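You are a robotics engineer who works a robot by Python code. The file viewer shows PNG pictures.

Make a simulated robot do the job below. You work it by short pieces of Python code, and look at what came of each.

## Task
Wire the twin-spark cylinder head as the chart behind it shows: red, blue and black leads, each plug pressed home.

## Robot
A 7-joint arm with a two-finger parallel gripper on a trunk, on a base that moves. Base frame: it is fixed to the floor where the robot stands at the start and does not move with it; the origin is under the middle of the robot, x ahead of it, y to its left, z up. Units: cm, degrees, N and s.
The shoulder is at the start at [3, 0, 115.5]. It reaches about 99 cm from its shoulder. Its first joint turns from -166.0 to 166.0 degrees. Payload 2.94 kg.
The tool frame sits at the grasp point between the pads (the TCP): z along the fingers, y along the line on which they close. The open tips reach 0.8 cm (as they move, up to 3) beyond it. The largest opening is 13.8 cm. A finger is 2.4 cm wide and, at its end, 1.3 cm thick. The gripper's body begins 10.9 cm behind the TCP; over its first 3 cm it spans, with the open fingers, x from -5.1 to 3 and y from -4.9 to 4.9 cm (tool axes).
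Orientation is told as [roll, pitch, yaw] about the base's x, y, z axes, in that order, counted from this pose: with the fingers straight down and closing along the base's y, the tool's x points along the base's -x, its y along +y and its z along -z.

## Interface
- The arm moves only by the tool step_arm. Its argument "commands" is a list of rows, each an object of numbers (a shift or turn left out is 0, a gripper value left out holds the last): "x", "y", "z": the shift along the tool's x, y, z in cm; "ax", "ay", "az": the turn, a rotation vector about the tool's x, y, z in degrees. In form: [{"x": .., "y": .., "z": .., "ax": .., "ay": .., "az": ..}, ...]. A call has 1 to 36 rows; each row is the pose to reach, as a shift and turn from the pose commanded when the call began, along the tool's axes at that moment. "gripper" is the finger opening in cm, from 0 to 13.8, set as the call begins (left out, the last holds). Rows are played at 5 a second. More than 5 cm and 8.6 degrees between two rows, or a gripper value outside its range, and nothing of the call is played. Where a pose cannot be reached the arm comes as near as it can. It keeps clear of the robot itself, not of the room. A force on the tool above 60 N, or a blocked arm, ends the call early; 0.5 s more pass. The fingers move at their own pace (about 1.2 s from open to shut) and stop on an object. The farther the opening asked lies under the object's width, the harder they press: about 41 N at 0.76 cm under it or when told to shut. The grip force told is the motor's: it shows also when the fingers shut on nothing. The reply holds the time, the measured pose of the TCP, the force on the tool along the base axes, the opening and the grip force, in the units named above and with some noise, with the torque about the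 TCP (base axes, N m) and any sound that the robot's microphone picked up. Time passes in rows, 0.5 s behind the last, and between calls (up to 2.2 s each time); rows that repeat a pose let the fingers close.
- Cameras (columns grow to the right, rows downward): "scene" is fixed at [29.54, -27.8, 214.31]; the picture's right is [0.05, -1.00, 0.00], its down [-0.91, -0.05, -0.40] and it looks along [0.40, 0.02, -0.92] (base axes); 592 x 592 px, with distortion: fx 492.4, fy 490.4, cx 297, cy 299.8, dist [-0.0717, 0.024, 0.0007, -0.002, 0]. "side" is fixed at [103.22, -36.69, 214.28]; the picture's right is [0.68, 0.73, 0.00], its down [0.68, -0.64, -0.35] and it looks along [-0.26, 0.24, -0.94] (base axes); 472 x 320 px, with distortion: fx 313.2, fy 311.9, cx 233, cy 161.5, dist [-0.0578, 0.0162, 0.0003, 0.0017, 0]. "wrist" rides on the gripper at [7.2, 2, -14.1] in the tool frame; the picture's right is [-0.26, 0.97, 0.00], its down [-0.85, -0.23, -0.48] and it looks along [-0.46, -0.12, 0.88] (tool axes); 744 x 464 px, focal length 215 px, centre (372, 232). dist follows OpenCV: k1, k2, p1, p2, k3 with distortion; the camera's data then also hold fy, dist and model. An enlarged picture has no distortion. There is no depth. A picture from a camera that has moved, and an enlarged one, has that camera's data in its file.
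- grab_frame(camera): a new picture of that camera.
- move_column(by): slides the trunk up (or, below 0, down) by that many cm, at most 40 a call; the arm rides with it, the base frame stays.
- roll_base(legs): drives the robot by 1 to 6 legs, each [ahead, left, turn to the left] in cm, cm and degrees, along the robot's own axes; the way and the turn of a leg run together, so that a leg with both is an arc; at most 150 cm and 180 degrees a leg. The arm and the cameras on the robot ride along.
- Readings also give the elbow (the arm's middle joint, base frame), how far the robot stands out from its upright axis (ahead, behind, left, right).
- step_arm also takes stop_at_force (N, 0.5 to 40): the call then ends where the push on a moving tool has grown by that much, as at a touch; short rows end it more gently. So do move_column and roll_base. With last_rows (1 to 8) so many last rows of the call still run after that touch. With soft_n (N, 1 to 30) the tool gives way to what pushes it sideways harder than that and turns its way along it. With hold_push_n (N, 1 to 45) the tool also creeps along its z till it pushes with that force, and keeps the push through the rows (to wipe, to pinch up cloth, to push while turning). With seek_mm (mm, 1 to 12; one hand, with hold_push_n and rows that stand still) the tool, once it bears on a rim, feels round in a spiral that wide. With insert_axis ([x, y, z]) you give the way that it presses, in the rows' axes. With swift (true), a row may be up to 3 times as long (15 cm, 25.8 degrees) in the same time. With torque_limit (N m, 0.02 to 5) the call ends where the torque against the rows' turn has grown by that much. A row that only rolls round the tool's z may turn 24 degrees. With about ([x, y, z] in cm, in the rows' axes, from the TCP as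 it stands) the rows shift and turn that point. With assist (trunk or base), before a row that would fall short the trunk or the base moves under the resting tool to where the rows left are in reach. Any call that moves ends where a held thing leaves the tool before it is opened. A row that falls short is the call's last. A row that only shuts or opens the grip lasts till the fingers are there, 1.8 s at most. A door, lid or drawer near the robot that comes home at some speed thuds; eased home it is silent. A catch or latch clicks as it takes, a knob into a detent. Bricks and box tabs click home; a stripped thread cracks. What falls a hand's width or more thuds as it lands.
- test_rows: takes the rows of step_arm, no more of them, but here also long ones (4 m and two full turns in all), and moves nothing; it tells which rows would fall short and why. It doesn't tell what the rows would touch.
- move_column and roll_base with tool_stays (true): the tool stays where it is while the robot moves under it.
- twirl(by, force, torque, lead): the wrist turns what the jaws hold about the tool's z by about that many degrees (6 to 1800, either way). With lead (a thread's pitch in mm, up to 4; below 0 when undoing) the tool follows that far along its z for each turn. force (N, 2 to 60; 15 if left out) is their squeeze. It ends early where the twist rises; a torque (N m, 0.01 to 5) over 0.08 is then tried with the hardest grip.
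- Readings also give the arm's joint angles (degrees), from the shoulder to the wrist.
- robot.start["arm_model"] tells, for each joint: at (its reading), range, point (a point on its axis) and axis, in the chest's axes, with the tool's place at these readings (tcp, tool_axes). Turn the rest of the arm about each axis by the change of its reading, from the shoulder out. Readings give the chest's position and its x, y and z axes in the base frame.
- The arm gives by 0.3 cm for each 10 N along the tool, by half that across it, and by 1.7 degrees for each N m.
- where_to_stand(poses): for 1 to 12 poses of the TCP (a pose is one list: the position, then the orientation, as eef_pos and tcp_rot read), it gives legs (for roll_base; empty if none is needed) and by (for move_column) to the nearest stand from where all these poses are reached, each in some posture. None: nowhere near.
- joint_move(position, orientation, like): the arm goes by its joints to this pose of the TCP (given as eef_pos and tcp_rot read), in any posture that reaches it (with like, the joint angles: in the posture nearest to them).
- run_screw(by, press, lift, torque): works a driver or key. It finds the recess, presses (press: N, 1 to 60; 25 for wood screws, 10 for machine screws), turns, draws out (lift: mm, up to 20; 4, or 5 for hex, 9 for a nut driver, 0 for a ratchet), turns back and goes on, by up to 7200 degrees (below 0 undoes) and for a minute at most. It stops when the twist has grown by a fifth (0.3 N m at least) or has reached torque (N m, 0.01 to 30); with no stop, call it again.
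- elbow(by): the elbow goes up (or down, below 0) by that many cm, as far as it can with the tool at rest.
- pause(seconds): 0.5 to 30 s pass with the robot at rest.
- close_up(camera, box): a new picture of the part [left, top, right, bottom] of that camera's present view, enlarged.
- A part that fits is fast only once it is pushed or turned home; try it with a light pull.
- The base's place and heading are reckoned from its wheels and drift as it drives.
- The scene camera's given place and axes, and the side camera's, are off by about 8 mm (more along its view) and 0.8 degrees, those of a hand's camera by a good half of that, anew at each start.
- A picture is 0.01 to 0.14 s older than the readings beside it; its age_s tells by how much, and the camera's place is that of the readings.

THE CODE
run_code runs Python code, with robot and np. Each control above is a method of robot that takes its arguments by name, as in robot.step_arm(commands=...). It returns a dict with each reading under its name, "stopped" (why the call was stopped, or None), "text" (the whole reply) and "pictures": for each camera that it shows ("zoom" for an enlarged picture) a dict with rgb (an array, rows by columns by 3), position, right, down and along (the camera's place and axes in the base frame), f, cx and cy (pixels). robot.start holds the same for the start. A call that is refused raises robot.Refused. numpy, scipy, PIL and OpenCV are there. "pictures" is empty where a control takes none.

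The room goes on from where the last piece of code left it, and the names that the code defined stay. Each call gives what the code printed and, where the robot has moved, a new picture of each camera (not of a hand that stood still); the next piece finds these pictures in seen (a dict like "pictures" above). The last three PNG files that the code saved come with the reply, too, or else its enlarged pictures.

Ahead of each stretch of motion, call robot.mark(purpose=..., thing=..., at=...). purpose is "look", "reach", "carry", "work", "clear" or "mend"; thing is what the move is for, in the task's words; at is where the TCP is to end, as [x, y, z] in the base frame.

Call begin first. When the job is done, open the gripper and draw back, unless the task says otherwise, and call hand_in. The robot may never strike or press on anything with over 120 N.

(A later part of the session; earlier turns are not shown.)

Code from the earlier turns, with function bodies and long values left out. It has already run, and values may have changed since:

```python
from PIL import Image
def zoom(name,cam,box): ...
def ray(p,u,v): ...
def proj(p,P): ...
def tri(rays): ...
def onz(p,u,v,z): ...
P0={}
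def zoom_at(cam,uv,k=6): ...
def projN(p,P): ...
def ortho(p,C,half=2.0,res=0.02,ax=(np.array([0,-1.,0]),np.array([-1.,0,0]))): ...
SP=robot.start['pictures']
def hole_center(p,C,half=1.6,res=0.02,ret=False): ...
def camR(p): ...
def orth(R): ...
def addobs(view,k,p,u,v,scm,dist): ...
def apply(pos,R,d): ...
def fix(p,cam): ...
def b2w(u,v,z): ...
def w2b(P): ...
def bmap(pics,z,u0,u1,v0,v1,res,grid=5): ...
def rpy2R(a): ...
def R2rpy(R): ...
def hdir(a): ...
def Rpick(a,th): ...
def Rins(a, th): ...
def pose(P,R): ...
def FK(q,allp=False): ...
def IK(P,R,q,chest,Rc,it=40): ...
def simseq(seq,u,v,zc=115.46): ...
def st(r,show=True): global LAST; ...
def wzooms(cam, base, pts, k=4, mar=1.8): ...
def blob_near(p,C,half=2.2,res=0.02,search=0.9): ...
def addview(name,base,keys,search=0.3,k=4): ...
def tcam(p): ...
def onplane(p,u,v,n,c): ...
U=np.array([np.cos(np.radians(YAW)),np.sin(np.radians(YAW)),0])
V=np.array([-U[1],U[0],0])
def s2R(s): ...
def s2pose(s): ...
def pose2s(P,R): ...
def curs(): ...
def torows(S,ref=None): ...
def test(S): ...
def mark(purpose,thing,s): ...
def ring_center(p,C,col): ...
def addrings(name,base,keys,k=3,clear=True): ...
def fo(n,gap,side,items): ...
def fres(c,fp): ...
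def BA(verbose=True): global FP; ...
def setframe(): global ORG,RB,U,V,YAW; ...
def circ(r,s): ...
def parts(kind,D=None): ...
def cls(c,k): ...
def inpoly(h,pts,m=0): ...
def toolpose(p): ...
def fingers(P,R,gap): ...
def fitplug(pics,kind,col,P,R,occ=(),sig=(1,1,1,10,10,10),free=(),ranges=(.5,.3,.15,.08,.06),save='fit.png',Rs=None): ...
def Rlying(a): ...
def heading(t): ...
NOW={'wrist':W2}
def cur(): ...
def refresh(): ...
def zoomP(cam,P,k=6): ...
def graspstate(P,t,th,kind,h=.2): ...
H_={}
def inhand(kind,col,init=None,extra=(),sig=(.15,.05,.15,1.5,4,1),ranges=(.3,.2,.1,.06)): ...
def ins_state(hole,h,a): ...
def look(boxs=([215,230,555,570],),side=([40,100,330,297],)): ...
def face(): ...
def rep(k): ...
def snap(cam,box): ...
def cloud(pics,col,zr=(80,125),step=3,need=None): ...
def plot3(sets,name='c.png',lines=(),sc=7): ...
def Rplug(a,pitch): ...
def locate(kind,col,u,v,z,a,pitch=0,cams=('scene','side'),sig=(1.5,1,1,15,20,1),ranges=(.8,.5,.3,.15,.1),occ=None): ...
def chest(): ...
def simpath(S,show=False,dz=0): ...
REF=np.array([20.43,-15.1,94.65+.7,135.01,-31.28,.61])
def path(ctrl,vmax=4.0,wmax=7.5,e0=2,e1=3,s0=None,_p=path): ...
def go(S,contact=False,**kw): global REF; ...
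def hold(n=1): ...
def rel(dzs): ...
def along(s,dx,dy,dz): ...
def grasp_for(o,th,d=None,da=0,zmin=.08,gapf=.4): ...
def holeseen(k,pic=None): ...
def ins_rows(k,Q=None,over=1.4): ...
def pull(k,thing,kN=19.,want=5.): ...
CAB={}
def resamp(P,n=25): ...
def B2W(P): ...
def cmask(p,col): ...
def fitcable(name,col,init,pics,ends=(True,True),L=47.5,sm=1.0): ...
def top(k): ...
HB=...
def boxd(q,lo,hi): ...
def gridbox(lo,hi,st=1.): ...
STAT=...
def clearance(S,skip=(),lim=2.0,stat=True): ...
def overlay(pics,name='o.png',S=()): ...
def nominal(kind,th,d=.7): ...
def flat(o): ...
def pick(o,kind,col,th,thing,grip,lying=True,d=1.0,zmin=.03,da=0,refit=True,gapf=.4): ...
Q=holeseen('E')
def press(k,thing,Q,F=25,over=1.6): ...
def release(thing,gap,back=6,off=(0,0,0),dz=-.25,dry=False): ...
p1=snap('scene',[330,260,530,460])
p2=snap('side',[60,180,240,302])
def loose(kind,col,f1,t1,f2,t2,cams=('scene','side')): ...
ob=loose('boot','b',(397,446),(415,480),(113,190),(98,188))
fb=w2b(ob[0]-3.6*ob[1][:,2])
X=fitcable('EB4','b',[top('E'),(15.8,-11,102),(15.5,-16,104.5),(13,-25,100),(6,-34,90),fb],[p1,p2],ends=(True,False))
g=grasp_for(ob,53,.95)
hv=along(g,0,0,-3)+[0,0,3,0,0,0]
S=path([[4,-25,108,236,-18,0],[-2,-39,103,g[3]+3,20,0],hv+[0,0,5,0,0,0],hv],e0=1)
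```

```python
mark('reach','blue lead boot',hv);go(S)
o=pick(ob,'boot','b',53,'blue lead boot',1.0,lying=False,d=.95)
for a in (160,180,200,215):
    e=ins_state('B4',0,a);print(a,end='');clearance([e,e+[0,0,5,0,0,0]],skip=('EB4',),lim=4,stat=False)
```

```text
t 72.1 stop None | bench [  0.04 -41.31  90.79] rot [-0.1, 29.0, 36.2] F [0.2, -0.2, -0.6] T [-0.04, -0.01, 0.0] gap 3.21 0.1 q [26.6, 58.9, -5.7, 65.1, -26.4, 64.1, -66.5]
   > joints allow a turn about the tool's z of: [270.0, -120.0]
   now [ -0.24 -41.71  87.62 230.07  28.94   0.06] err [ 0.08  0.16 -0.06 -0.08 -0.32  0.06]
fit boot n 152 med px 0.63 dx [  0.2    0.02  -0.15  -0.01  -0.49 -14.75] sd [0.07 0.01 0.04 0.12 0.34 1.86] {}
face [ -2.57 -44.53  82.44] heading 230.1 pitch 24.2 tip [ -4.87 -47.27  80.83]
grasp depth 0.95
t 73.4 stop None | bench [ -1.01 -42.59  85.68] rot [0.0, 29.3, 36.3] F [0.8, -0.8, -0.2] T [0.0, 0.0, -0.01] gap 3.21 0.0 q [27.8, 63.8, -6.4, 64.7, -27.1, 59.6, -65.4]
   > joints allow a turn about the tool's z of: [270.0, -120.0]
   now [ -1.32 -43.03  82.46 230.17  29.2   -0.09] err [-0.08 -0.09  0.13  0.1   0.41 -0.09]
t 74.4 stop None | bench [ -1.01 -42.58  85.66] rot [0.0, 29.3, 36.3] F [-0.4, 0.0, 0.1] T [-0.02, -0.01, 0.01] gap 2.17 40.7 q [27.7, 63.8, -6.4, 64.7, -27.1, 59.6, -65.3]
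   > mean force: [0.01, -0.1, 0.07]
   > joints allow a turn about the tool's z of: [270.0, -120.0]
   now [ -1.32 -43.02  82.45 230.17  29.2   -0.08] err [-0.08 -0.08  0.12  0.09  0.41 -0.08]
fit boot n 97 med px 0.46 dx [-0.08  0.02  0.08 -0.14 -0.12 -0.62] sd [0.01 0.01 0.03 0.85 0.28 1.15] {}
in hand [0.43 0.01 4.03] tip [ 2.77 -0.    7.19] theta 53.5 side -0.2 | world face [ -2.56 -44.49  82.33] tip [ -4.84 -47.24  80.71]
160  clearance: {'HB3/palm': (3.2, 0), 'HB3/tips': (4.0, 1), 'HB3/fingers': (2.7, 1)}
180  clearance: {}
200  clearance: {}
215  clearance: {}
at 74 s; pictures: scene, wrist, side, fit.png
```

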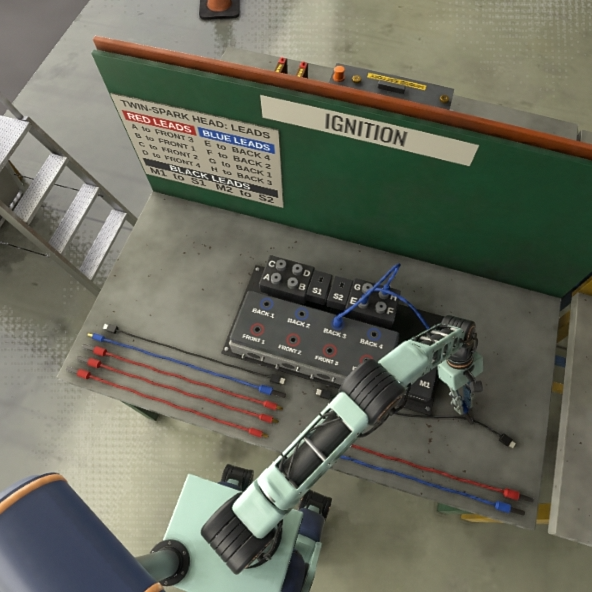

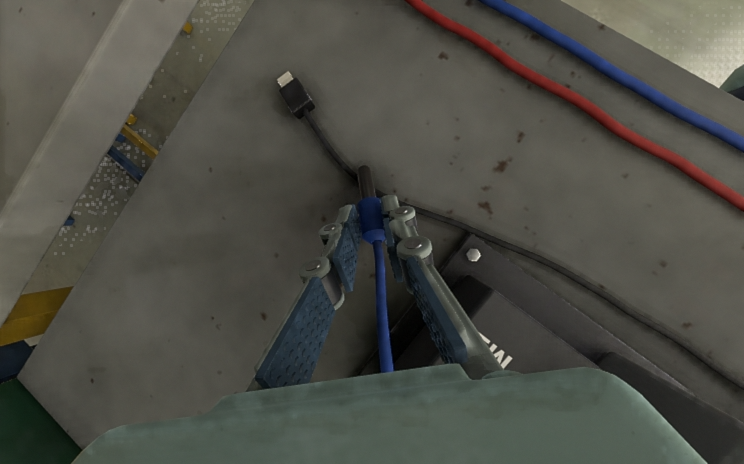

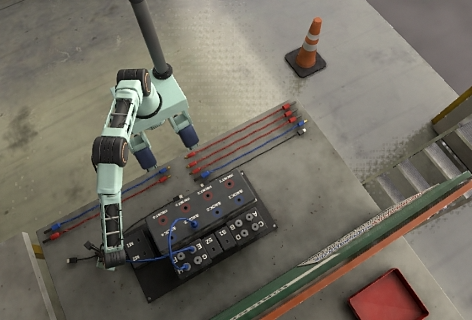

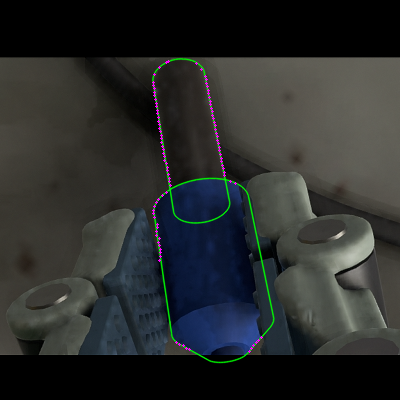

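```python
e=ins_state('B4',3.93+1.1,195);c=REF.copy()
S=path([c+[0,0,10,0,-5,0],[-5,-34,102,222,-8,0],[-4,-15,105,200,-35,0],e+[-1.5,0.5,4,0,0,0],e],vmax=3.2,wmax=7);print(len(S));clearance(S,skip=('EB4',));simpath(S)
mark('carry','blue lead boot to BACK 4',e);go(S)
o=inhand('boot','b');Q=holeseen('B4')
p1=snap('scene',[290,230,450,390]);p2=snap('side',[100,180,250,282])
Image.fromarray(p1['rgb']).save('a.png');Image.fromarray(p2['rgb']).save('b.png')
```

```text
19
  clearance: {}
  ik end [ 51.  25.  27. 117.  47.  19. -86.] worst err 0.0 min margin 25 elbow [-34. -13. 147.]
t 78.7 stop None | bench [  5.89 -15.34 101.09] rot [0.0, -35.9, 1.2] F [0.3, -0.8, -0.6] T [0.0, 0.0, -0.04] gap 2.17 41.0 q [49.1, 24.1, 24.7, 117.2, 46.7, 19.5, -85.2]
   > joints allow a turn about the tool's z of: [270.0, -190.0]
   now [  8.58 -14.89  99.41 195.1  -35.95   0.09] err [ 0.1  -0.05  0.07  0.28  0.52  0.39]
fit boot n 92 med px 0.38 dx [-0.02 -0.01  0.03  0.11  0.86  0.23] sd [0.01 0.   0.03 0.66 0.3  0.9 ] {}
in hand [0.41 0.01 4.06] tip [ 2.8  -0.01  7.18] theta 52.7 side -0.2 | world face [  7.94 -15.06  97.6 ] tip [  7.85 -15.1   93.67]
hole B4 seen-map [ 0.05 -0.06] rad 1.54 e 0.003
at 79 s; pictures: scene, wrist, side, fit.png, a.png, b.png
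```

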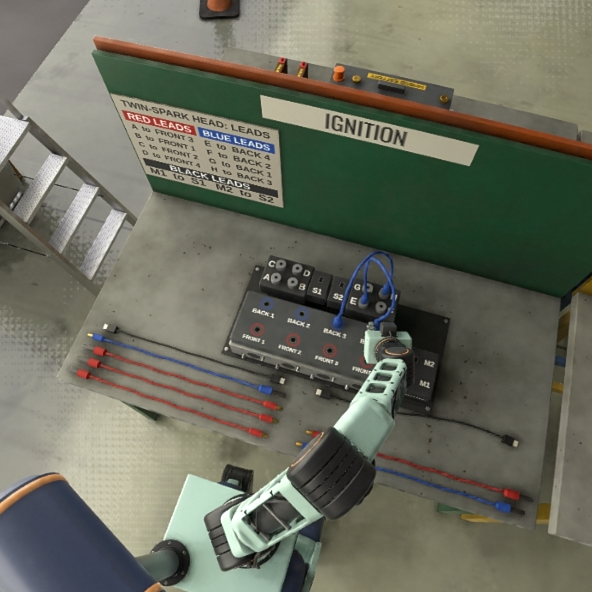

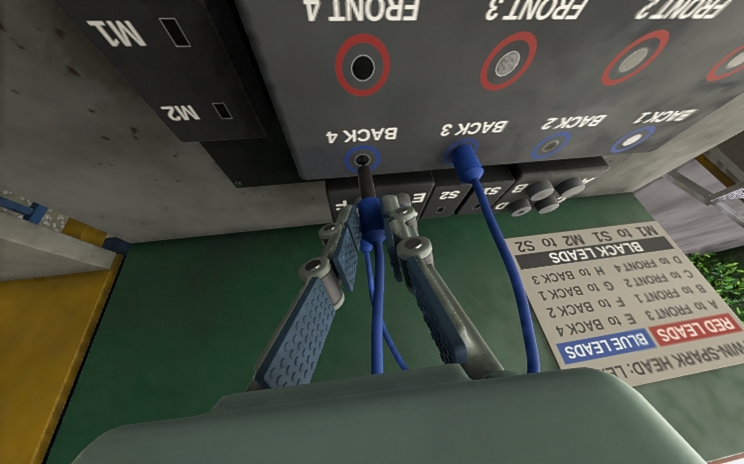

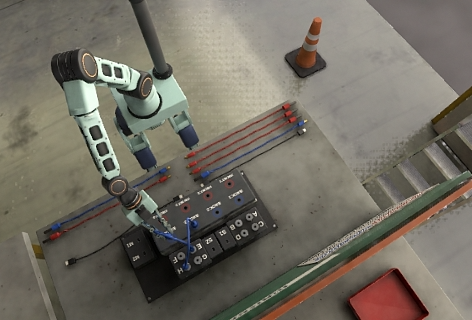

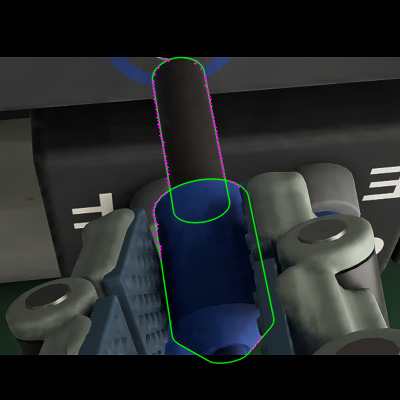

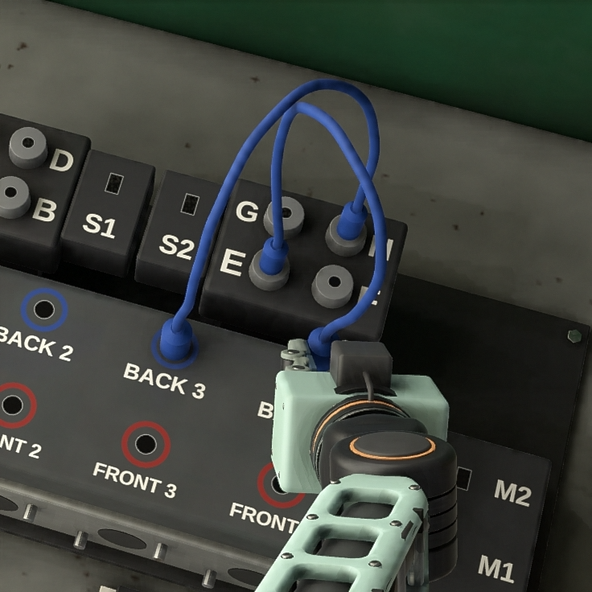

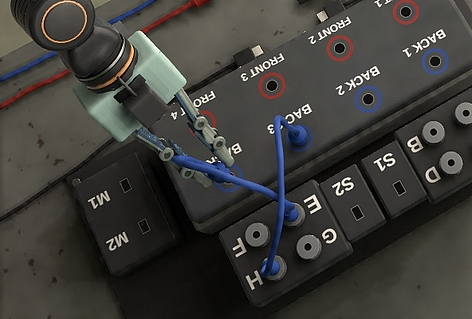

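```python
H_['p']=np.array([.42,.01,4.045])
if press('B4','blue lead boot into BACK 4',Q) and face()[2]-P0['B4'][2]<.2:
    if pull('B4','blue lead boot in BACK 4'):
        release('blue lead boot in BACK 4',2.9,back=8,off=(-2,0,0))
p1=snap('scene',[290,230,450,390]);p2=snap('side',[100,180,250,282])
Image.fromarray(p1['rgb']).save('a.png');Image.fromarray(p2['rgb']).save('b.png')
```

```text
t 82.4 stop stopped in row 16: the force on the tool changed by as much as was asked; the commanded pose now lies on the row's line, as far along as the tool got | bench [  5.75 -15.51  96.06] rot [0.1, -38.2, 1.2] F [-1.1, -0.8, 2.4] T [0.09, -0.12, -0.07] gap 2.17 40.1 q [61.6, 34.9, 38.9, 119.9, 54.3, 8.0, -100.8]
   > joints allow a turn about the tool's z of: [290.0, -190.0]
   > heard: snap
   > stopped in row 16: the force on the tool changed by as much as was asked; the commanded pose now lies on the row's line, as far along as the tool got
   now [  8.35 -14.91  94.29 195.28 -38.21   0.05] err [-0.13 -0.01  1.56  0.18 -0.88  0.29]
   face rel hole [-0.06 -0.07 -0.05] force bench [-0.88 -1.04  2.4 ]
t 83.3 stop None | bench [  5.79 -15.52  96.08] rot [0.5, -37.6, 0.8] F [-0.2, -3.0, -4.5] T [-0.13, 0.0, -0.05] gap 2.17 40.8 q [59.6, 34.0, 36.6, 119.5, 53.9, 9.3, -99.2]
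   > mean force: [0.1, -2.37, -4.59]
   > joints allow a turn about the tool's z of: [290.0, -190.0]
   now [  8.52 -14.86  94.33 194.81 -37.65  -0.32] err [ 0.17  0.05 -0.35 -0.47  0.56 -0.37]
   face rel hole [ 0.09 -0.01 -0.  ] force bench [ 0.52 -2.96 -4.5 ]
   HOLDS 0.05
  clearance: {}
t 85.1 stop None | bench [ -1.04 -16.78 102.42] rot [0.3, -37.6, 1.2] F [0.3, 0.1, 0.3] T [0.0, 0.0, 0.01] gap 2.92 0.0 q [69.5, 18.2, 37.5, 127.4, 54.1, 21.9, -99.0]
   > joints allow a turn about the tool's z of: [280.0, -180.0]
   now [  1.7  -16.12 100.64 194.95 -37.69  -0.34] err [ 0.13  0.09 -0.07 -0.33  0.52 -0.39]
at 85 s; pictures: scene, wrist, side, a.png, b.png
```

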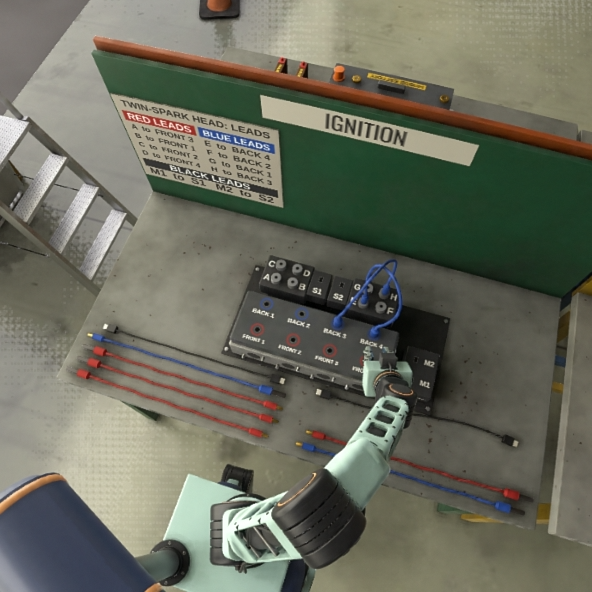

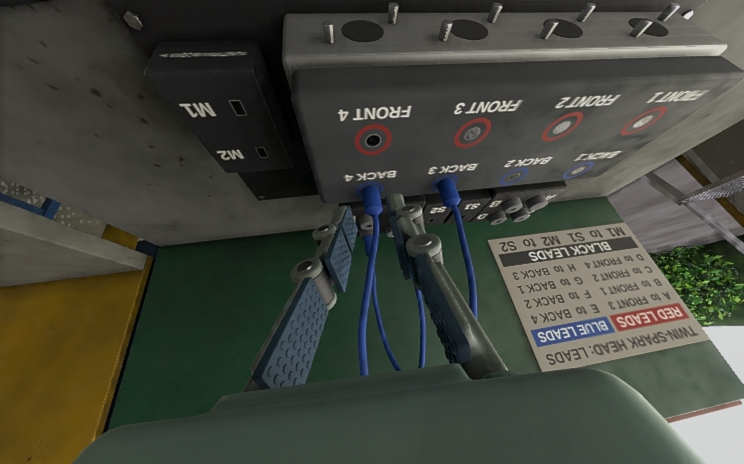

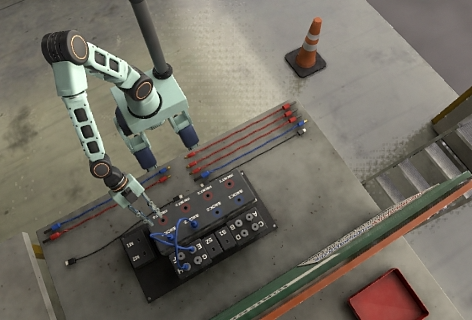

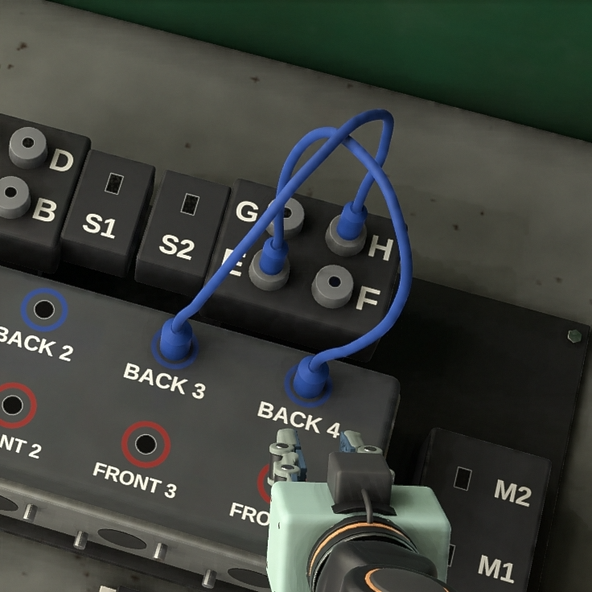

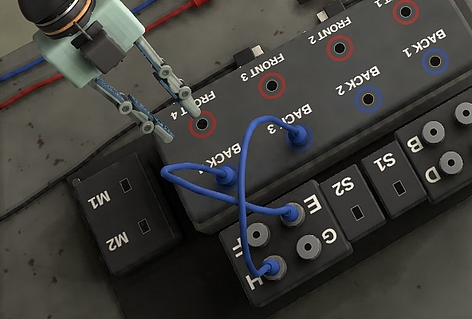

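```python
pw=fix(NOW['wrist'],'wrist')
X=fitcable('HB3','b',CAB['HB3'][0],[p1,p2]);print(X[::4])
X=fitcable('EB4','b',[top('E'),(16,-10.5,105),(14,-13,112),(10,-17,114),(6.5,-19,109),(6.5,-17,102),top('B4')],[p1,p2]);print(X[::4])
overlay([p1,p2])
ok1=locate('blk','k',-8.7,-5.8,80.72,90,0,cams=('scene',),sig=(.03,.6,.6,8,.3,.3),ranges=(.5,.3,.15,.1))
ps=zoomP('scene',b2w(-7,-10,82));pz=snap('wrist',[380,0,566,116])
Image.fromarray(bmap([ps],80.7,-14,-2,-22,2,0.025,1)).save('a.png');Image.fromarray(pz['rgb']).save('b.png')
```

```text
[[ 20.24 -14.94  97.14]
 [ 21.07 -15.31 105.01]
 [ 19.42 -14.39 112.6 ]
 [ 13.47 -11.26 115.96]
 [  8.09  -8.14 111.5 ]
 [  7.07  -6.18 103.96]
 [  7.8   -5.01  96.16]]
[[ 15.79 -10.11  97.11]
 [ 16.55 -10.15 104.95]
 [ 16.18 -11.8  112.65]
 [ 11.66 -16.   116.61]
 [  7.19 -18.7  111.3 ]
 [  6.91 -16.93 103.68]
 [  7.86 -15.    96.11]]
fit blk n 140 med px 0.25 dx [ 0.01 -0.02  0.24 -2.09 -4.94  2.19] sd [0.03 0.01 0.01 0.3  1.   0.8 ] {}
face [-8.72 -5.56 80.73] heading 88.0 pitch 5.0 tip [-8.68 -4.39 80.63]
at 85 s; pictures: fit.png, a.png, b.png
```

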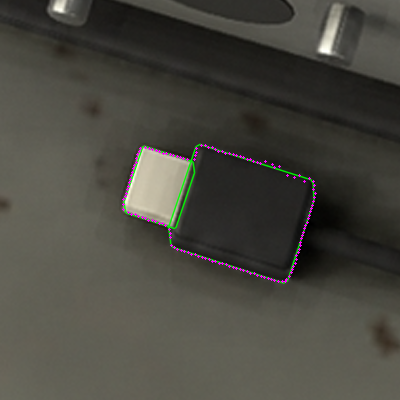

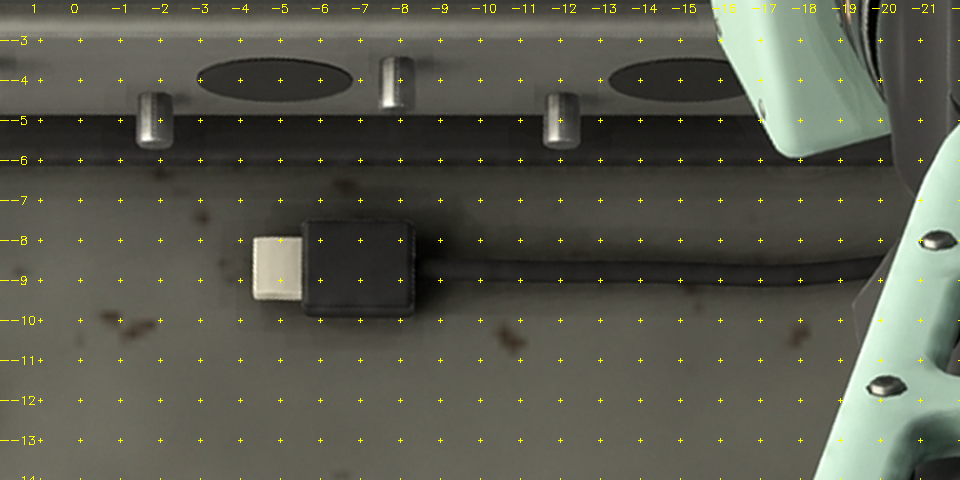

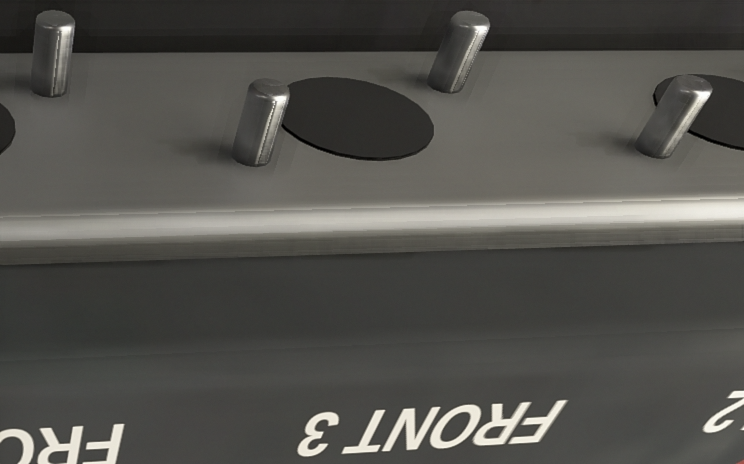

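```python
def rayb(p,u,v,z): o=p['position'];d=b2w(u,v,z)-o;return o,d/np.linalg.norm(d)
for nm,m,w in (('low tip',(-5.6,-12.03),(54,20)),('low base',(-4.45,-12.03),(48,88)),('up tip',(-4.55,-7.93),(270,90)),('up base',(-3.55,-7.93),(256,156))):
    P,e_=tri([rayb(ps,*m,80.7),ray(pz,*w)]);print(nm,w2b(P),np.round(e_,2))
```

```text
low tip [ -6.16 -12.01  83.08] [0.06 0.06]
low base [ -5.06 -12.01  83.22] [0.06 0.06]
up tip [-6.06 -8.   86.3 ] [0.03 0.03]
up base [-5.12 -8.02 86.59] [0.03 0.03]
at 85 s; pictures: none, as the robot has not moved
```

```python
STAT['head']=gridbox((-5.,-21,80),(10.7,21,92.5))
STAT['studs']=np.array([[u,v,z] for u in(-6.2,-5.6) for v,z in [(v,83.15) for v in(-12,-2,8,18)]+[(v,86.45) for v in(-18,-8,2,12)]])
HB[0]=((-1.3,-3.0,0.3),(1.3,3.0,2.9));HB[1]=((-1.3,-4.0,-11),(1.3,4.0,0.3))
P_=onz(fix(SP['scene'],'scene'),513,441,80.72);print(w2b(P_))
ok=locate('blk','k',*w2b(P_),260,0,sig=(.1,1,1,10,2,3),ranges=(.6,.4,.2,.1))
g=grasp_for(flat(ok),55,zmin=.03,gapf=.3);hv=g+[0,0,4.5,0,0,0];print(g)
S=path([[-4,-24,104,205,-25,0],[-7,-46,100,g[3]-10,35,0],hv+[0,0,5,0,0,0],hv],e0=1);print(len(S));clearance(S);clearance([g]);simpath(S)
nominal('blk',55,.65);e=ins_state('S2',1.17+1.0,90)
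S2=path([g+[0,2,12,0,-5,0],[-13,-42,108,245,32,0],[-21,-19,122,180,15,0],[-10,9,121,110,5,0],[10,9,112,92,-25,0],e+[-1,2,5,0,0,0],e],s0=g);print(len(S2));clearance(S2);simpath(np.vstack([S,S2]))
print(np.c_[S2[::3,:5],np.linalg.norm(S2[::3,:3]-[-8.7,-5,80.5],axis=1)])
```

```text
[ -6.43 -58.85  80.72]
fit blk n 299 med px 0.31 dx [-0.04  0.38  0.07  0.57  1.33 -0.39] sd [0.02 0.   0.01 0.18 0.56 0.6 ] {}
face [ -6.81 -58.85  80.68] heading 260.6 pitch -1.3 tip [ -7.   -60.01  80.71]
grasp depth 0.63
[ -6.54 -57.2   80.05 260.58  55.     0.  ]
19
  clearance: {}
  clearance: {}
  ik end [ 25.  63. -19.  85. -76.  35. -45.] worst err 0.0 min margin 23 elbow [-17. -15. 129.]
38
  clearance: {}
  ik end [ -8.  64.  10.  47. -44.  83. 114.] worst err 0.0 min margin 19 elbow [-13.   6. 129.]
[[ -6.55 -56.96  81.35 260.55  54.44  52.01]
 [ -7.58 -53.57  91.29 257.74  48.51  49.77]
 [-10.36 -47.   100.88 248.37  39.8   46.71]
 [-13.85 -38.65 108.73 231.97  30.89  44.22]
 [-16.64 -30.03 114.65 210.74  23.63  43.08]
 [-17.86 -21.83 118.4  188.92  18.21  42.46]
 [-17.26 -13.49 120.44 166.88  13.8   41.72]
 [-14.73  -5.04 121.02 144.82   9.48  40.96]
 [ -9.96   2.85 120.11 123.17   3.52  40.4 ]
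 [ -1.42   7.89 116.88 104.35  -8.03  39.27]
 [  8.37   6.53 111.06  94.77 -21.92  36.86]
 [ 15.77   1.14 103.69  90.96 -31.5   34.27]
 [ 19.29  -3.26  96.85  90.01 -34.95  32.46]]
at 85 s; pictures: fit.png
```

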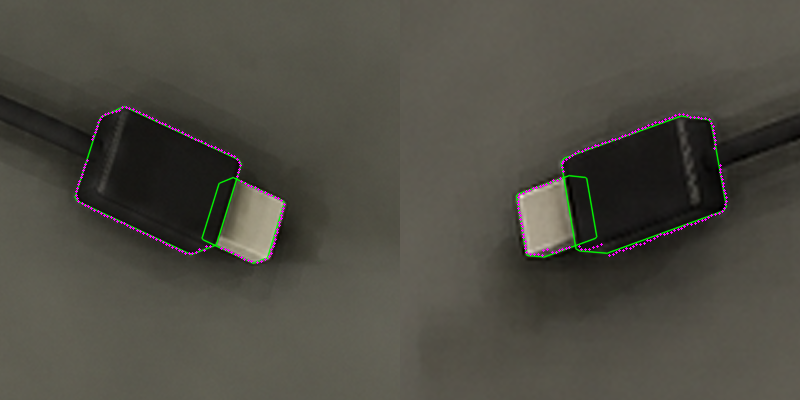

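```python
mark('reach','black lead',hv);go(S,gripper=3.1)
o=pick(ok,'blk','k',55,'black lead',.9,gapf=.3)
Image.fromarray(H_['pic']['rgb']).save('a.png')
```

```text
t 89.2 stop None | bench [ -6.2  -55.2   87.18] rot [0.1, 54.8, 66.9] F [0.0, 0.4, -0.1] T [0.02, 0.0, -0.02] gap 3.15 0.0 q [23.8, 62.9, -19.8, 85.4, -74.5, 34.0, -45.6]
   > joints allow a turn about the tool's z of: [310.0, -120.0]
   now [ -6.48 -57.01  84.45 260.94  54.76  -0.24] err [ 0.05  0.18 -0.1   0.37 -0.24 -0.24]
fit blk n 137 med px 0.35 dx [-0.19 -0.19  0.    0.01  0.18  0.59] sd [0.03 0.   0.01 0.09 0.33 0.25] {}
face [ -6.62 -58.89  80.49] heading 260.6 pitch -1.5 tip [ -6.81 -60.04  80.52]
grasp depth 0.44
t 90.4 stop None | bench [ -6.12 -55.61  82.8 ] rot [0.3, 55.1, 66.9] F [0.0, -0.1, -0.6] T [-0.01, -0.02, -0.04] gap 3.15 0.0 q [24.4, 69.3, -19.5, 81.2, -76.2, 34.2, -41.8]
   > joints allow a turn about the tool's z of: [310.0, -130.0]
   now [ -6.43 -57.29  80.03 261.06  55.18  -0.52] err [-0.09 -0.05 -0.02  0.47  0.18 -0.52]
t 91.4 stop None | bench [ -6.13 -55.61  82.81] rot [0.2, 55.1, 66.9] F [-0.1, 0.2, 0.0] T [-0.02, -0.02, -0.02] gap 2.21 40.2 q [24.4, 69.3, -19.5, 81.2, -76.3, 34.2, -41.7]
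   > mean force: [0.23, 0.0, 0.04]
   > joints allow a turn about the tool's z of: [310.0, -130.0]
   now [ -6.44 -57.29  80.04 261.04  55.19  -0.48] err [-0.09 -0.05 -0.01  0.44  0.19 -0.48]
fit blk n 63 med px 0.30 dx [ 0.02  0.05 -0.1  -0.71  1.23 -0.23] sd [0.01 0.01 0.03 0.3  0.46 0.26] {}
in hand [ 0.11 -0.03  3.95] tip [ 0.8  -0.02  4.9 ] theta 54.0 side 0.5 | world face [ -6.66 -58.81  80.55] tip [ -6.86 -59.96  80.58]
at 91 s; pictures: scene, wrist, side, fit.png, a.png
```

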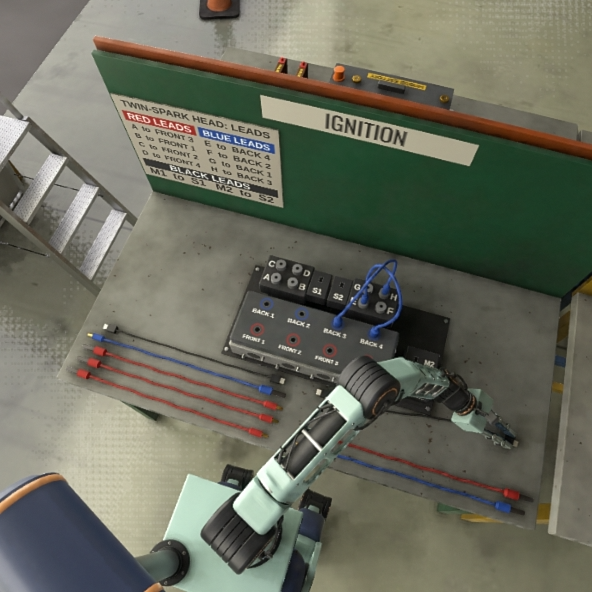

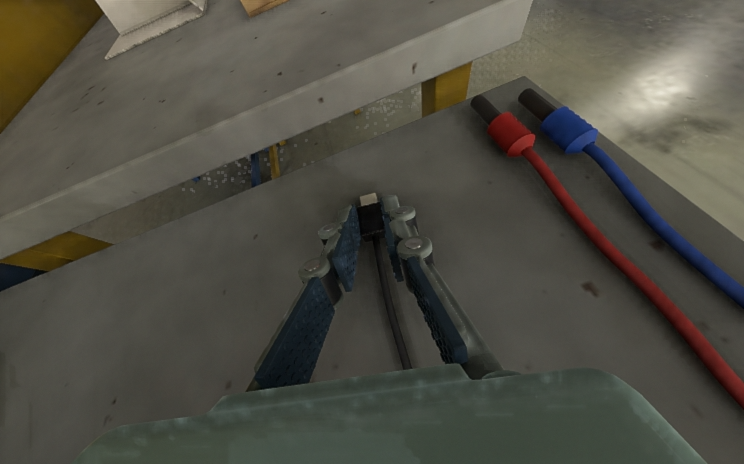

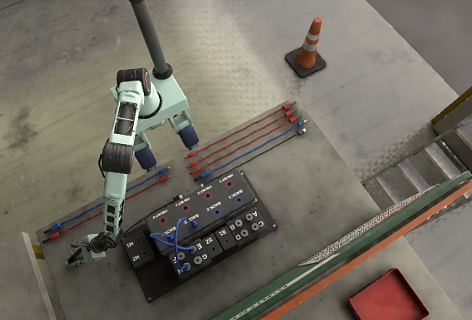

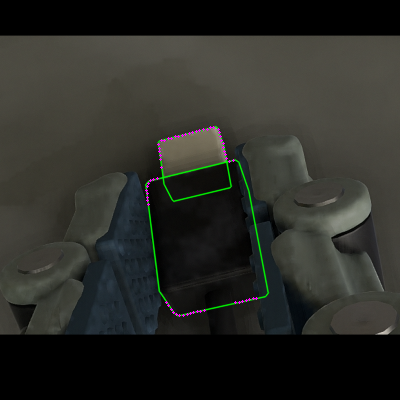

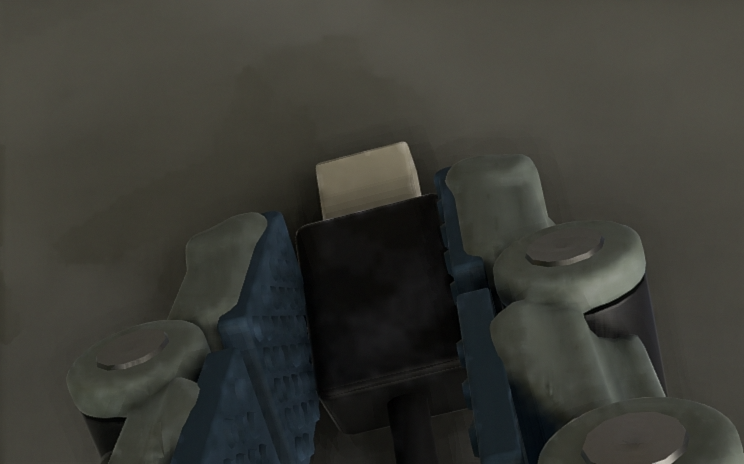

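```python
e=ins_state('S2',1.17+1.0,90);c=REF.copy()
S2=path([c+[0,2,12,0,-5,0],[-13,-42,108,245,32,0],[-21,-19,122,180,15,0],[-10,9,121,110,5,0],[10,9,112,92,-25,0],e+[-1,2,5,0,0,0],e]);print(len(S2))
test(S2[:26])
mark('carry','black lead to S2',e);go(S2[:26])
p1=snap('scene',[230,260,450,480]);p2=snap('side',[100,130,290,259])
Image.fromarray(p1['rgb']).save('a.png');Image.fromarray(p2['rgb']).save('b.png')
```

```text
39
26 rows: every row is in reach
t 97.1 stop None | bench [ -9.86   4.59 122.63] rot [-0.1, 2.8, -72.9] F [-1.0, 0.4, 0.4] T [0.03, -0.06, -0.02] gap 2.21 41.2 q [10.1, -1.2, 14.7, 99.6, 2.8, 82.9, 63.4]
   > joints allow a turn about the tool's z of: [100.0, -230.0]
   now [ -9.29   3.63 119.72 120.99   2.81  -0.05] err [-0.06 -0.   -0.18  0.16  0.21 -0.05]
at 97 s; pictures: scene, wrist, side, a.png, b.png
```

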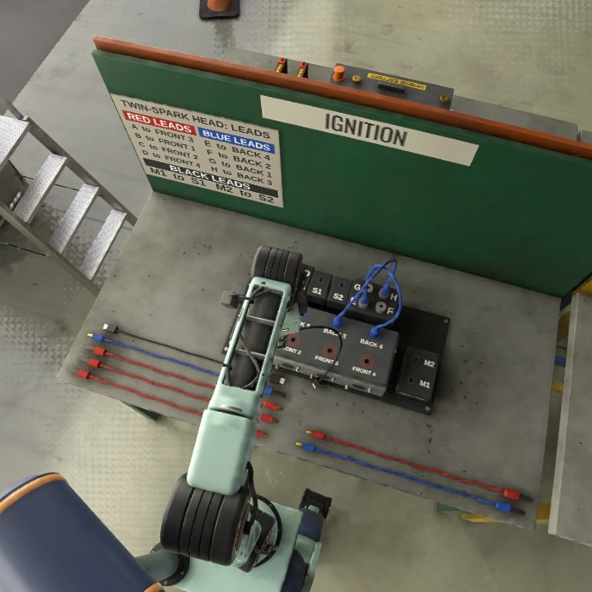

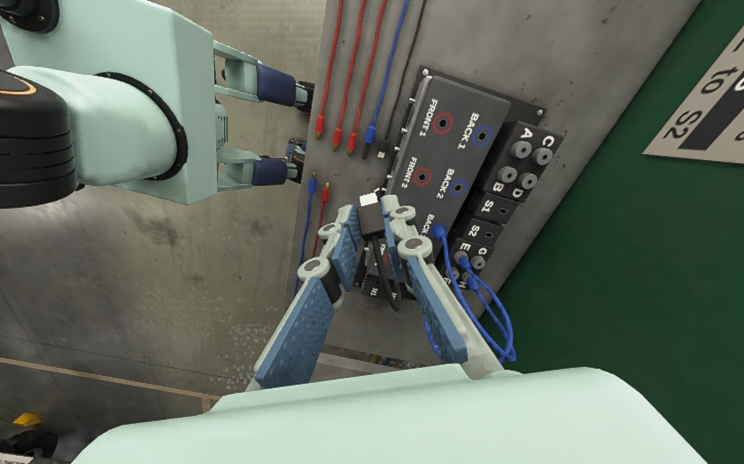

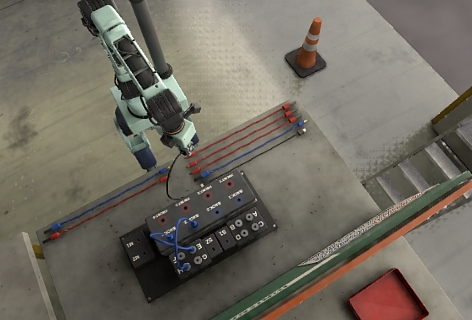

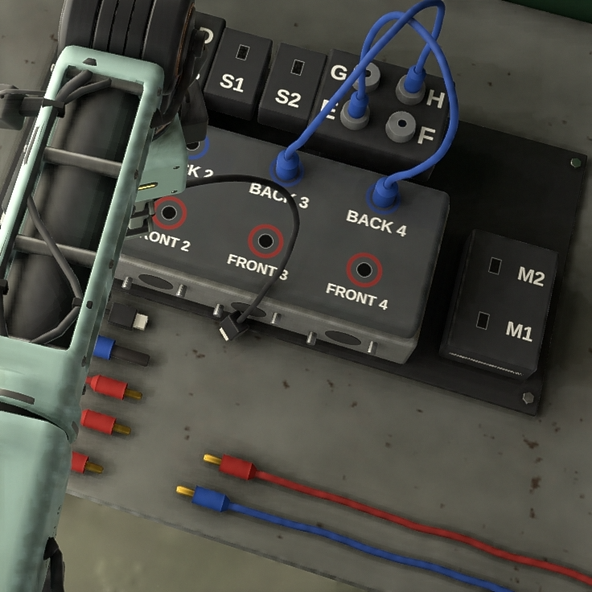

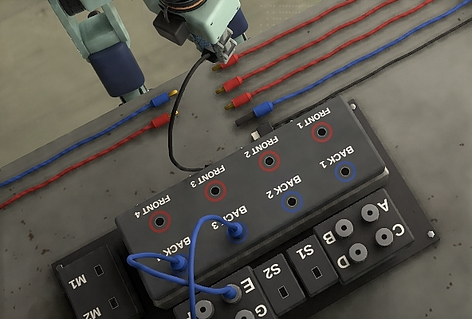

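```python
ps=zoomP('scene',onz(p1,232,326,84));pz=zoomP('wrist',onz(p1,232,326,84))
Image.fromarray(ps['rgb']).save('a.png');Image.fromarray(pz['rgb']).save('b.png')
pw=fix(NOW['wrist'],'wrist')
o=inhand('blk','k',extra=('side',))
f=w2b(face()-2.8*o[1][:,2])
X=fitcable('K2','k',[f,f+[3,-5,3],f+[5,-11,-2],(-5,-9,103),(-6,-6,93),w2b(onz(p1,240,318,86))],[p1,p2],ends=(False,False));print(X[::2])
```

```text
fit blk n 99 med px 0.24 dx [ 0.04  0.01 -0.1   0.92 -0.48 -0.57] sd [0.01 0.   0.01 0.27 0.17 0.26] {}
in hand [ 0.16 -0.02  3.85] tip [ 0.84 -0.03  4.8 ] theta 54.4 side -0.6 | world face [-10.02   4.81 118.92] tip [-10.41   5.43 118.  ]
[[ -9.29   3.24 121.17]
 [ -7.2    0.41 122.93]
 [ -5.58  -3.15 122.99]
 [ -5.14  -6.38 120.89]
 [ -4.92  -7.6  117.2 ]
 [ -3.89  -7.47 113.38]
 [ -2.86  -7.58 109.57]
 [ -2.69  -7.78 105.63]
 [ -3.23  -7.66 101.71]
 [ -3.98  -7.32  97.84]
 [ -4.63  -6.8   93.97]
 [ -5.2   -6.04  90.13]
 [ -6.13  -5.1   86.4 ]]
at 97 s; pictures: a.png, b.png, fit.png
```

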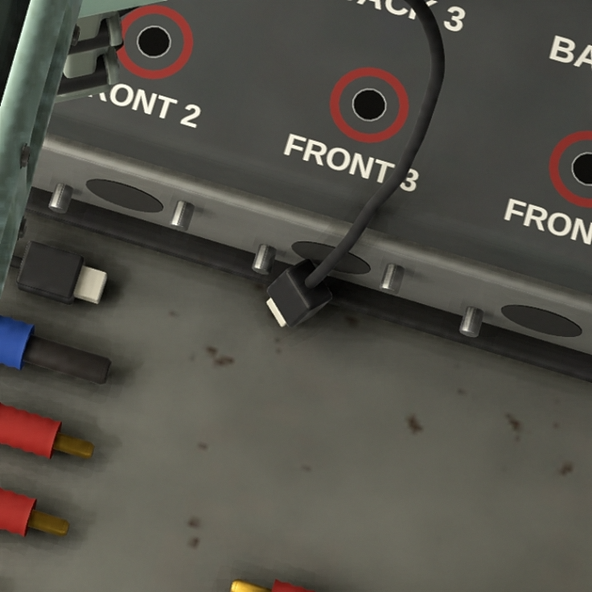

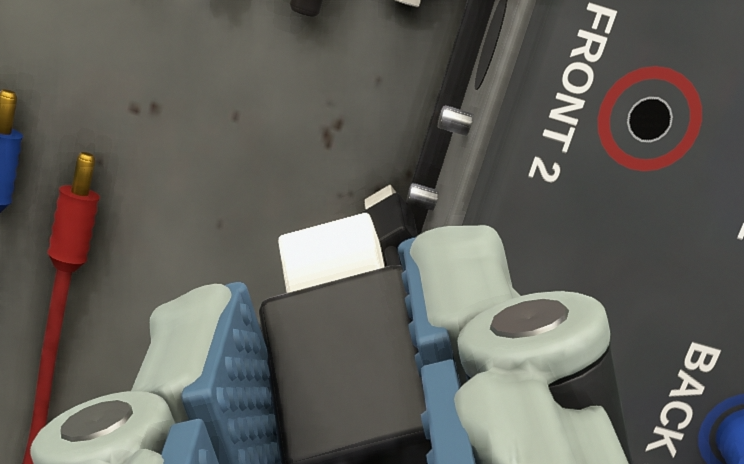

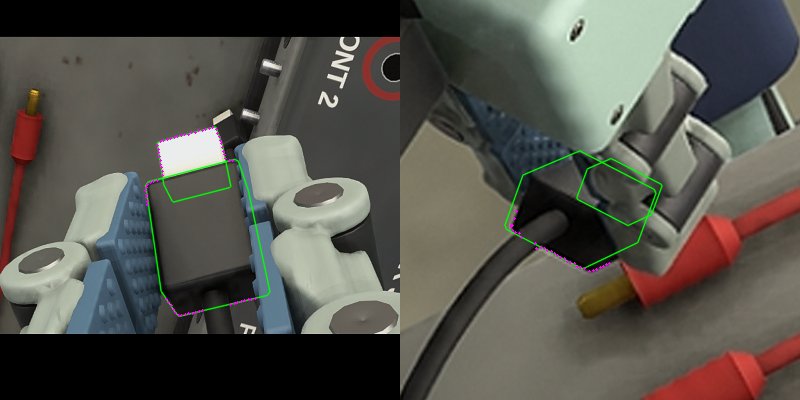

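```python
e=ins_state('S2',1.17+1.0,90);H_['a']=90
S=path([[-1,9,119.5,104,-8,0],[11,8,112,92,-26,0],e+[-1,2,5,0,0,0],e],vmax=3.2,e0=1);clearance(S,skip=('K2',))
go(S)
o=inhand('blk','k',extra=('side',));print(H_['r'][:,1])
Q=holeseen('S2');holeseen('S1')
Image.fromarray(H_['pic']['rgb']).save('a.png')
p1=snap('scene',[230,260,450,480]);Image.fromarray(p1['rgb']).save('b.png')
```

```text
clearance: {}
t 100.8 stop None | bench [19.62 -1.25 97.44] rot [0.7, -35.7, -104.4] F [0.6, -0.6, 0.1] T [-0.03, -0.01, 0.02] gap 2.23 41.4 q [-9.0, 63.3, 8.2, 47.6, -42.6, 81.8, 114.7]
   > joints allow a turn about the tool's z of: [60.0, -290.0]
   now [ 19.55  -3.97  95.67  89.46 -35.7   -0.69] err [ 0.05 -0.37 -0.   -0.12 -0.13  0.02]
fit blk n 122 med px 0.27 dx [-0.01 -0.    0.05 -0.47  0.9  -0.66] sd [0.   0.   0.01 0.23 0.16 0.25] {}
in hand [ 0.14 -0.02  3.9 ] tip [ 0.84 -0.03  4.84] theta 53.5 side -0.6 | world face [19.55 -3.42 94.14] tip [19.55 -3.41 92.97]
[ 0.02  1.   -0.  ]
hole S2 seen-map [0.03 0.11] dia 1.31 
hole S1 seen-map [0.03 0.07] dia 1.31
at 101 s; pictures: scene, wrist, side, fit.png, a.png, b.png
```

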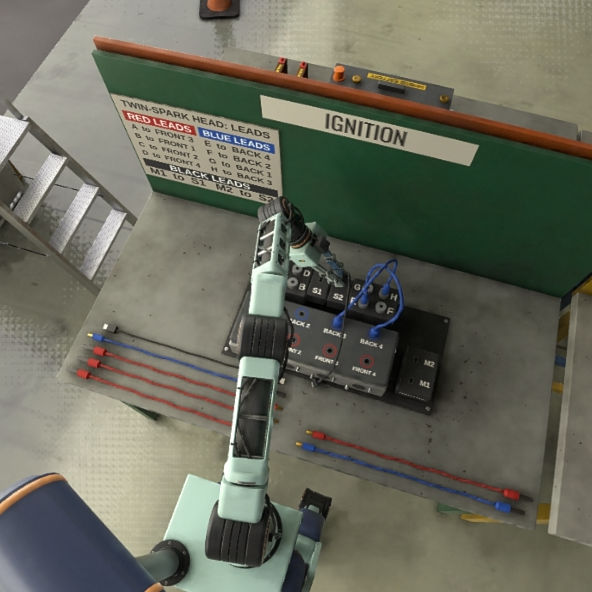

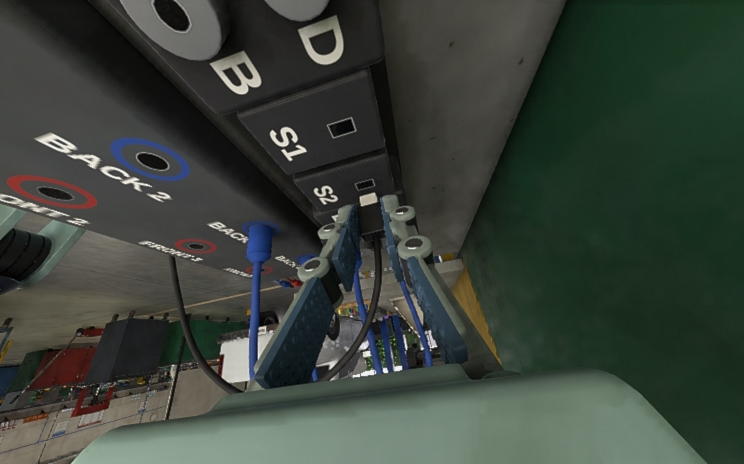

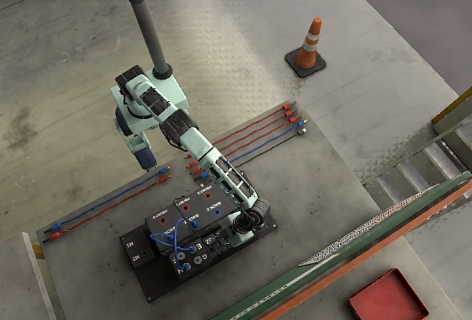

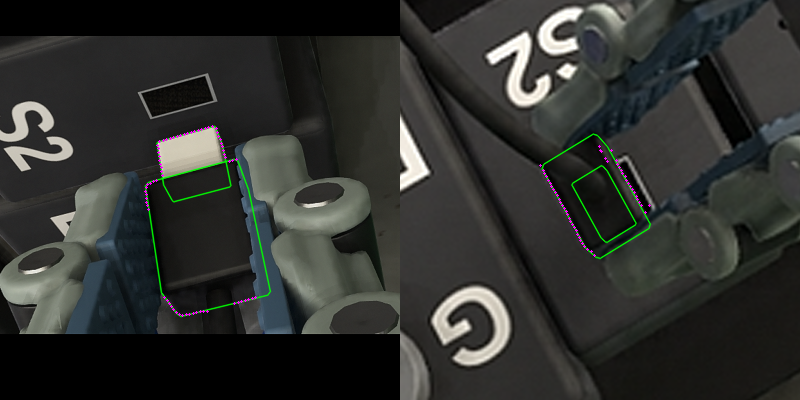

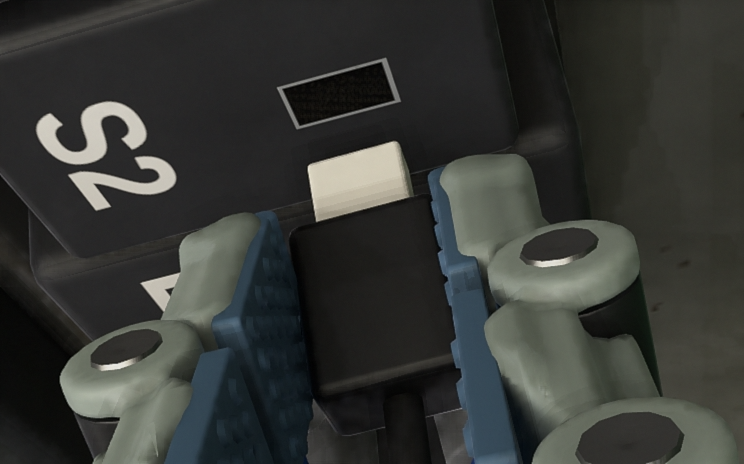

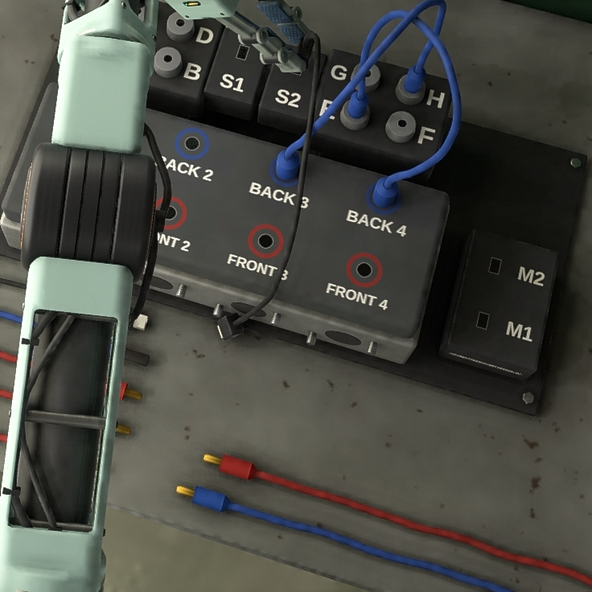

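```python
Q=P0['S2']+.03*U+.06*V
okk=press('S2','black lead plug into S2',Q,F=22,over=1.4)
if okk and face()[2]-P0['S2'][2]<.2:
    pull('S2','black lead plug in S2',want=4)
p=zoomP('wrist',face())
```

```text
t 103.1 stop None | bench [19.46 -0.63 95.09] rot [1.2, -37.7, -104.7] F [-1.8, 1.1, 18.2] T [-0.27, 0.07, -0.02] gap 2.23 41.2 q [-10.7, 66.3, 6.8, 46.5, -43.4, 81.1, 116.8]
   > joints allow a turn about the tool's z of: [60.0, -290.0]
   > heard: snap
   now [ 19.41  -3.43  93.49  89.08 -37.67  -1.12] err [-0.12  0.03  1.35 -0.48 -1.21 -0.38]
   face rel hole [-0.08  0.06 -0.06] force bench [-2.01  0.64 18.2 ]
t 104.0 stop None | bench [19.48 -0.67 95.12] rot [0.6, -36.8, -104.5] F [-1.3, -1.3, 2.3] T [-0.08, -0.02, 0.0] gap 2.19 41.0 q [-10.4, 65.7, 7.0, 47.0, -42.8, 80.9, 116.3]
   > mean force: [-0.46, -0.33, 2.04]
   > joints allow a turn about the tool's z of: [60.0, -290.0]
   now [ 19.59  -3.45  93.5   89.56 -36.97  -0.53] err [ 0.06  0.02  0.19  0.01 -0.51  0.21]
   face rel hole [ 0.09  0.07 -0.05] force bench [-0.95 -1.57  2.3 ]
   CHECK! 0.01
at 104 s; pictures: scene, wrist, side, 293_zoom.png
```

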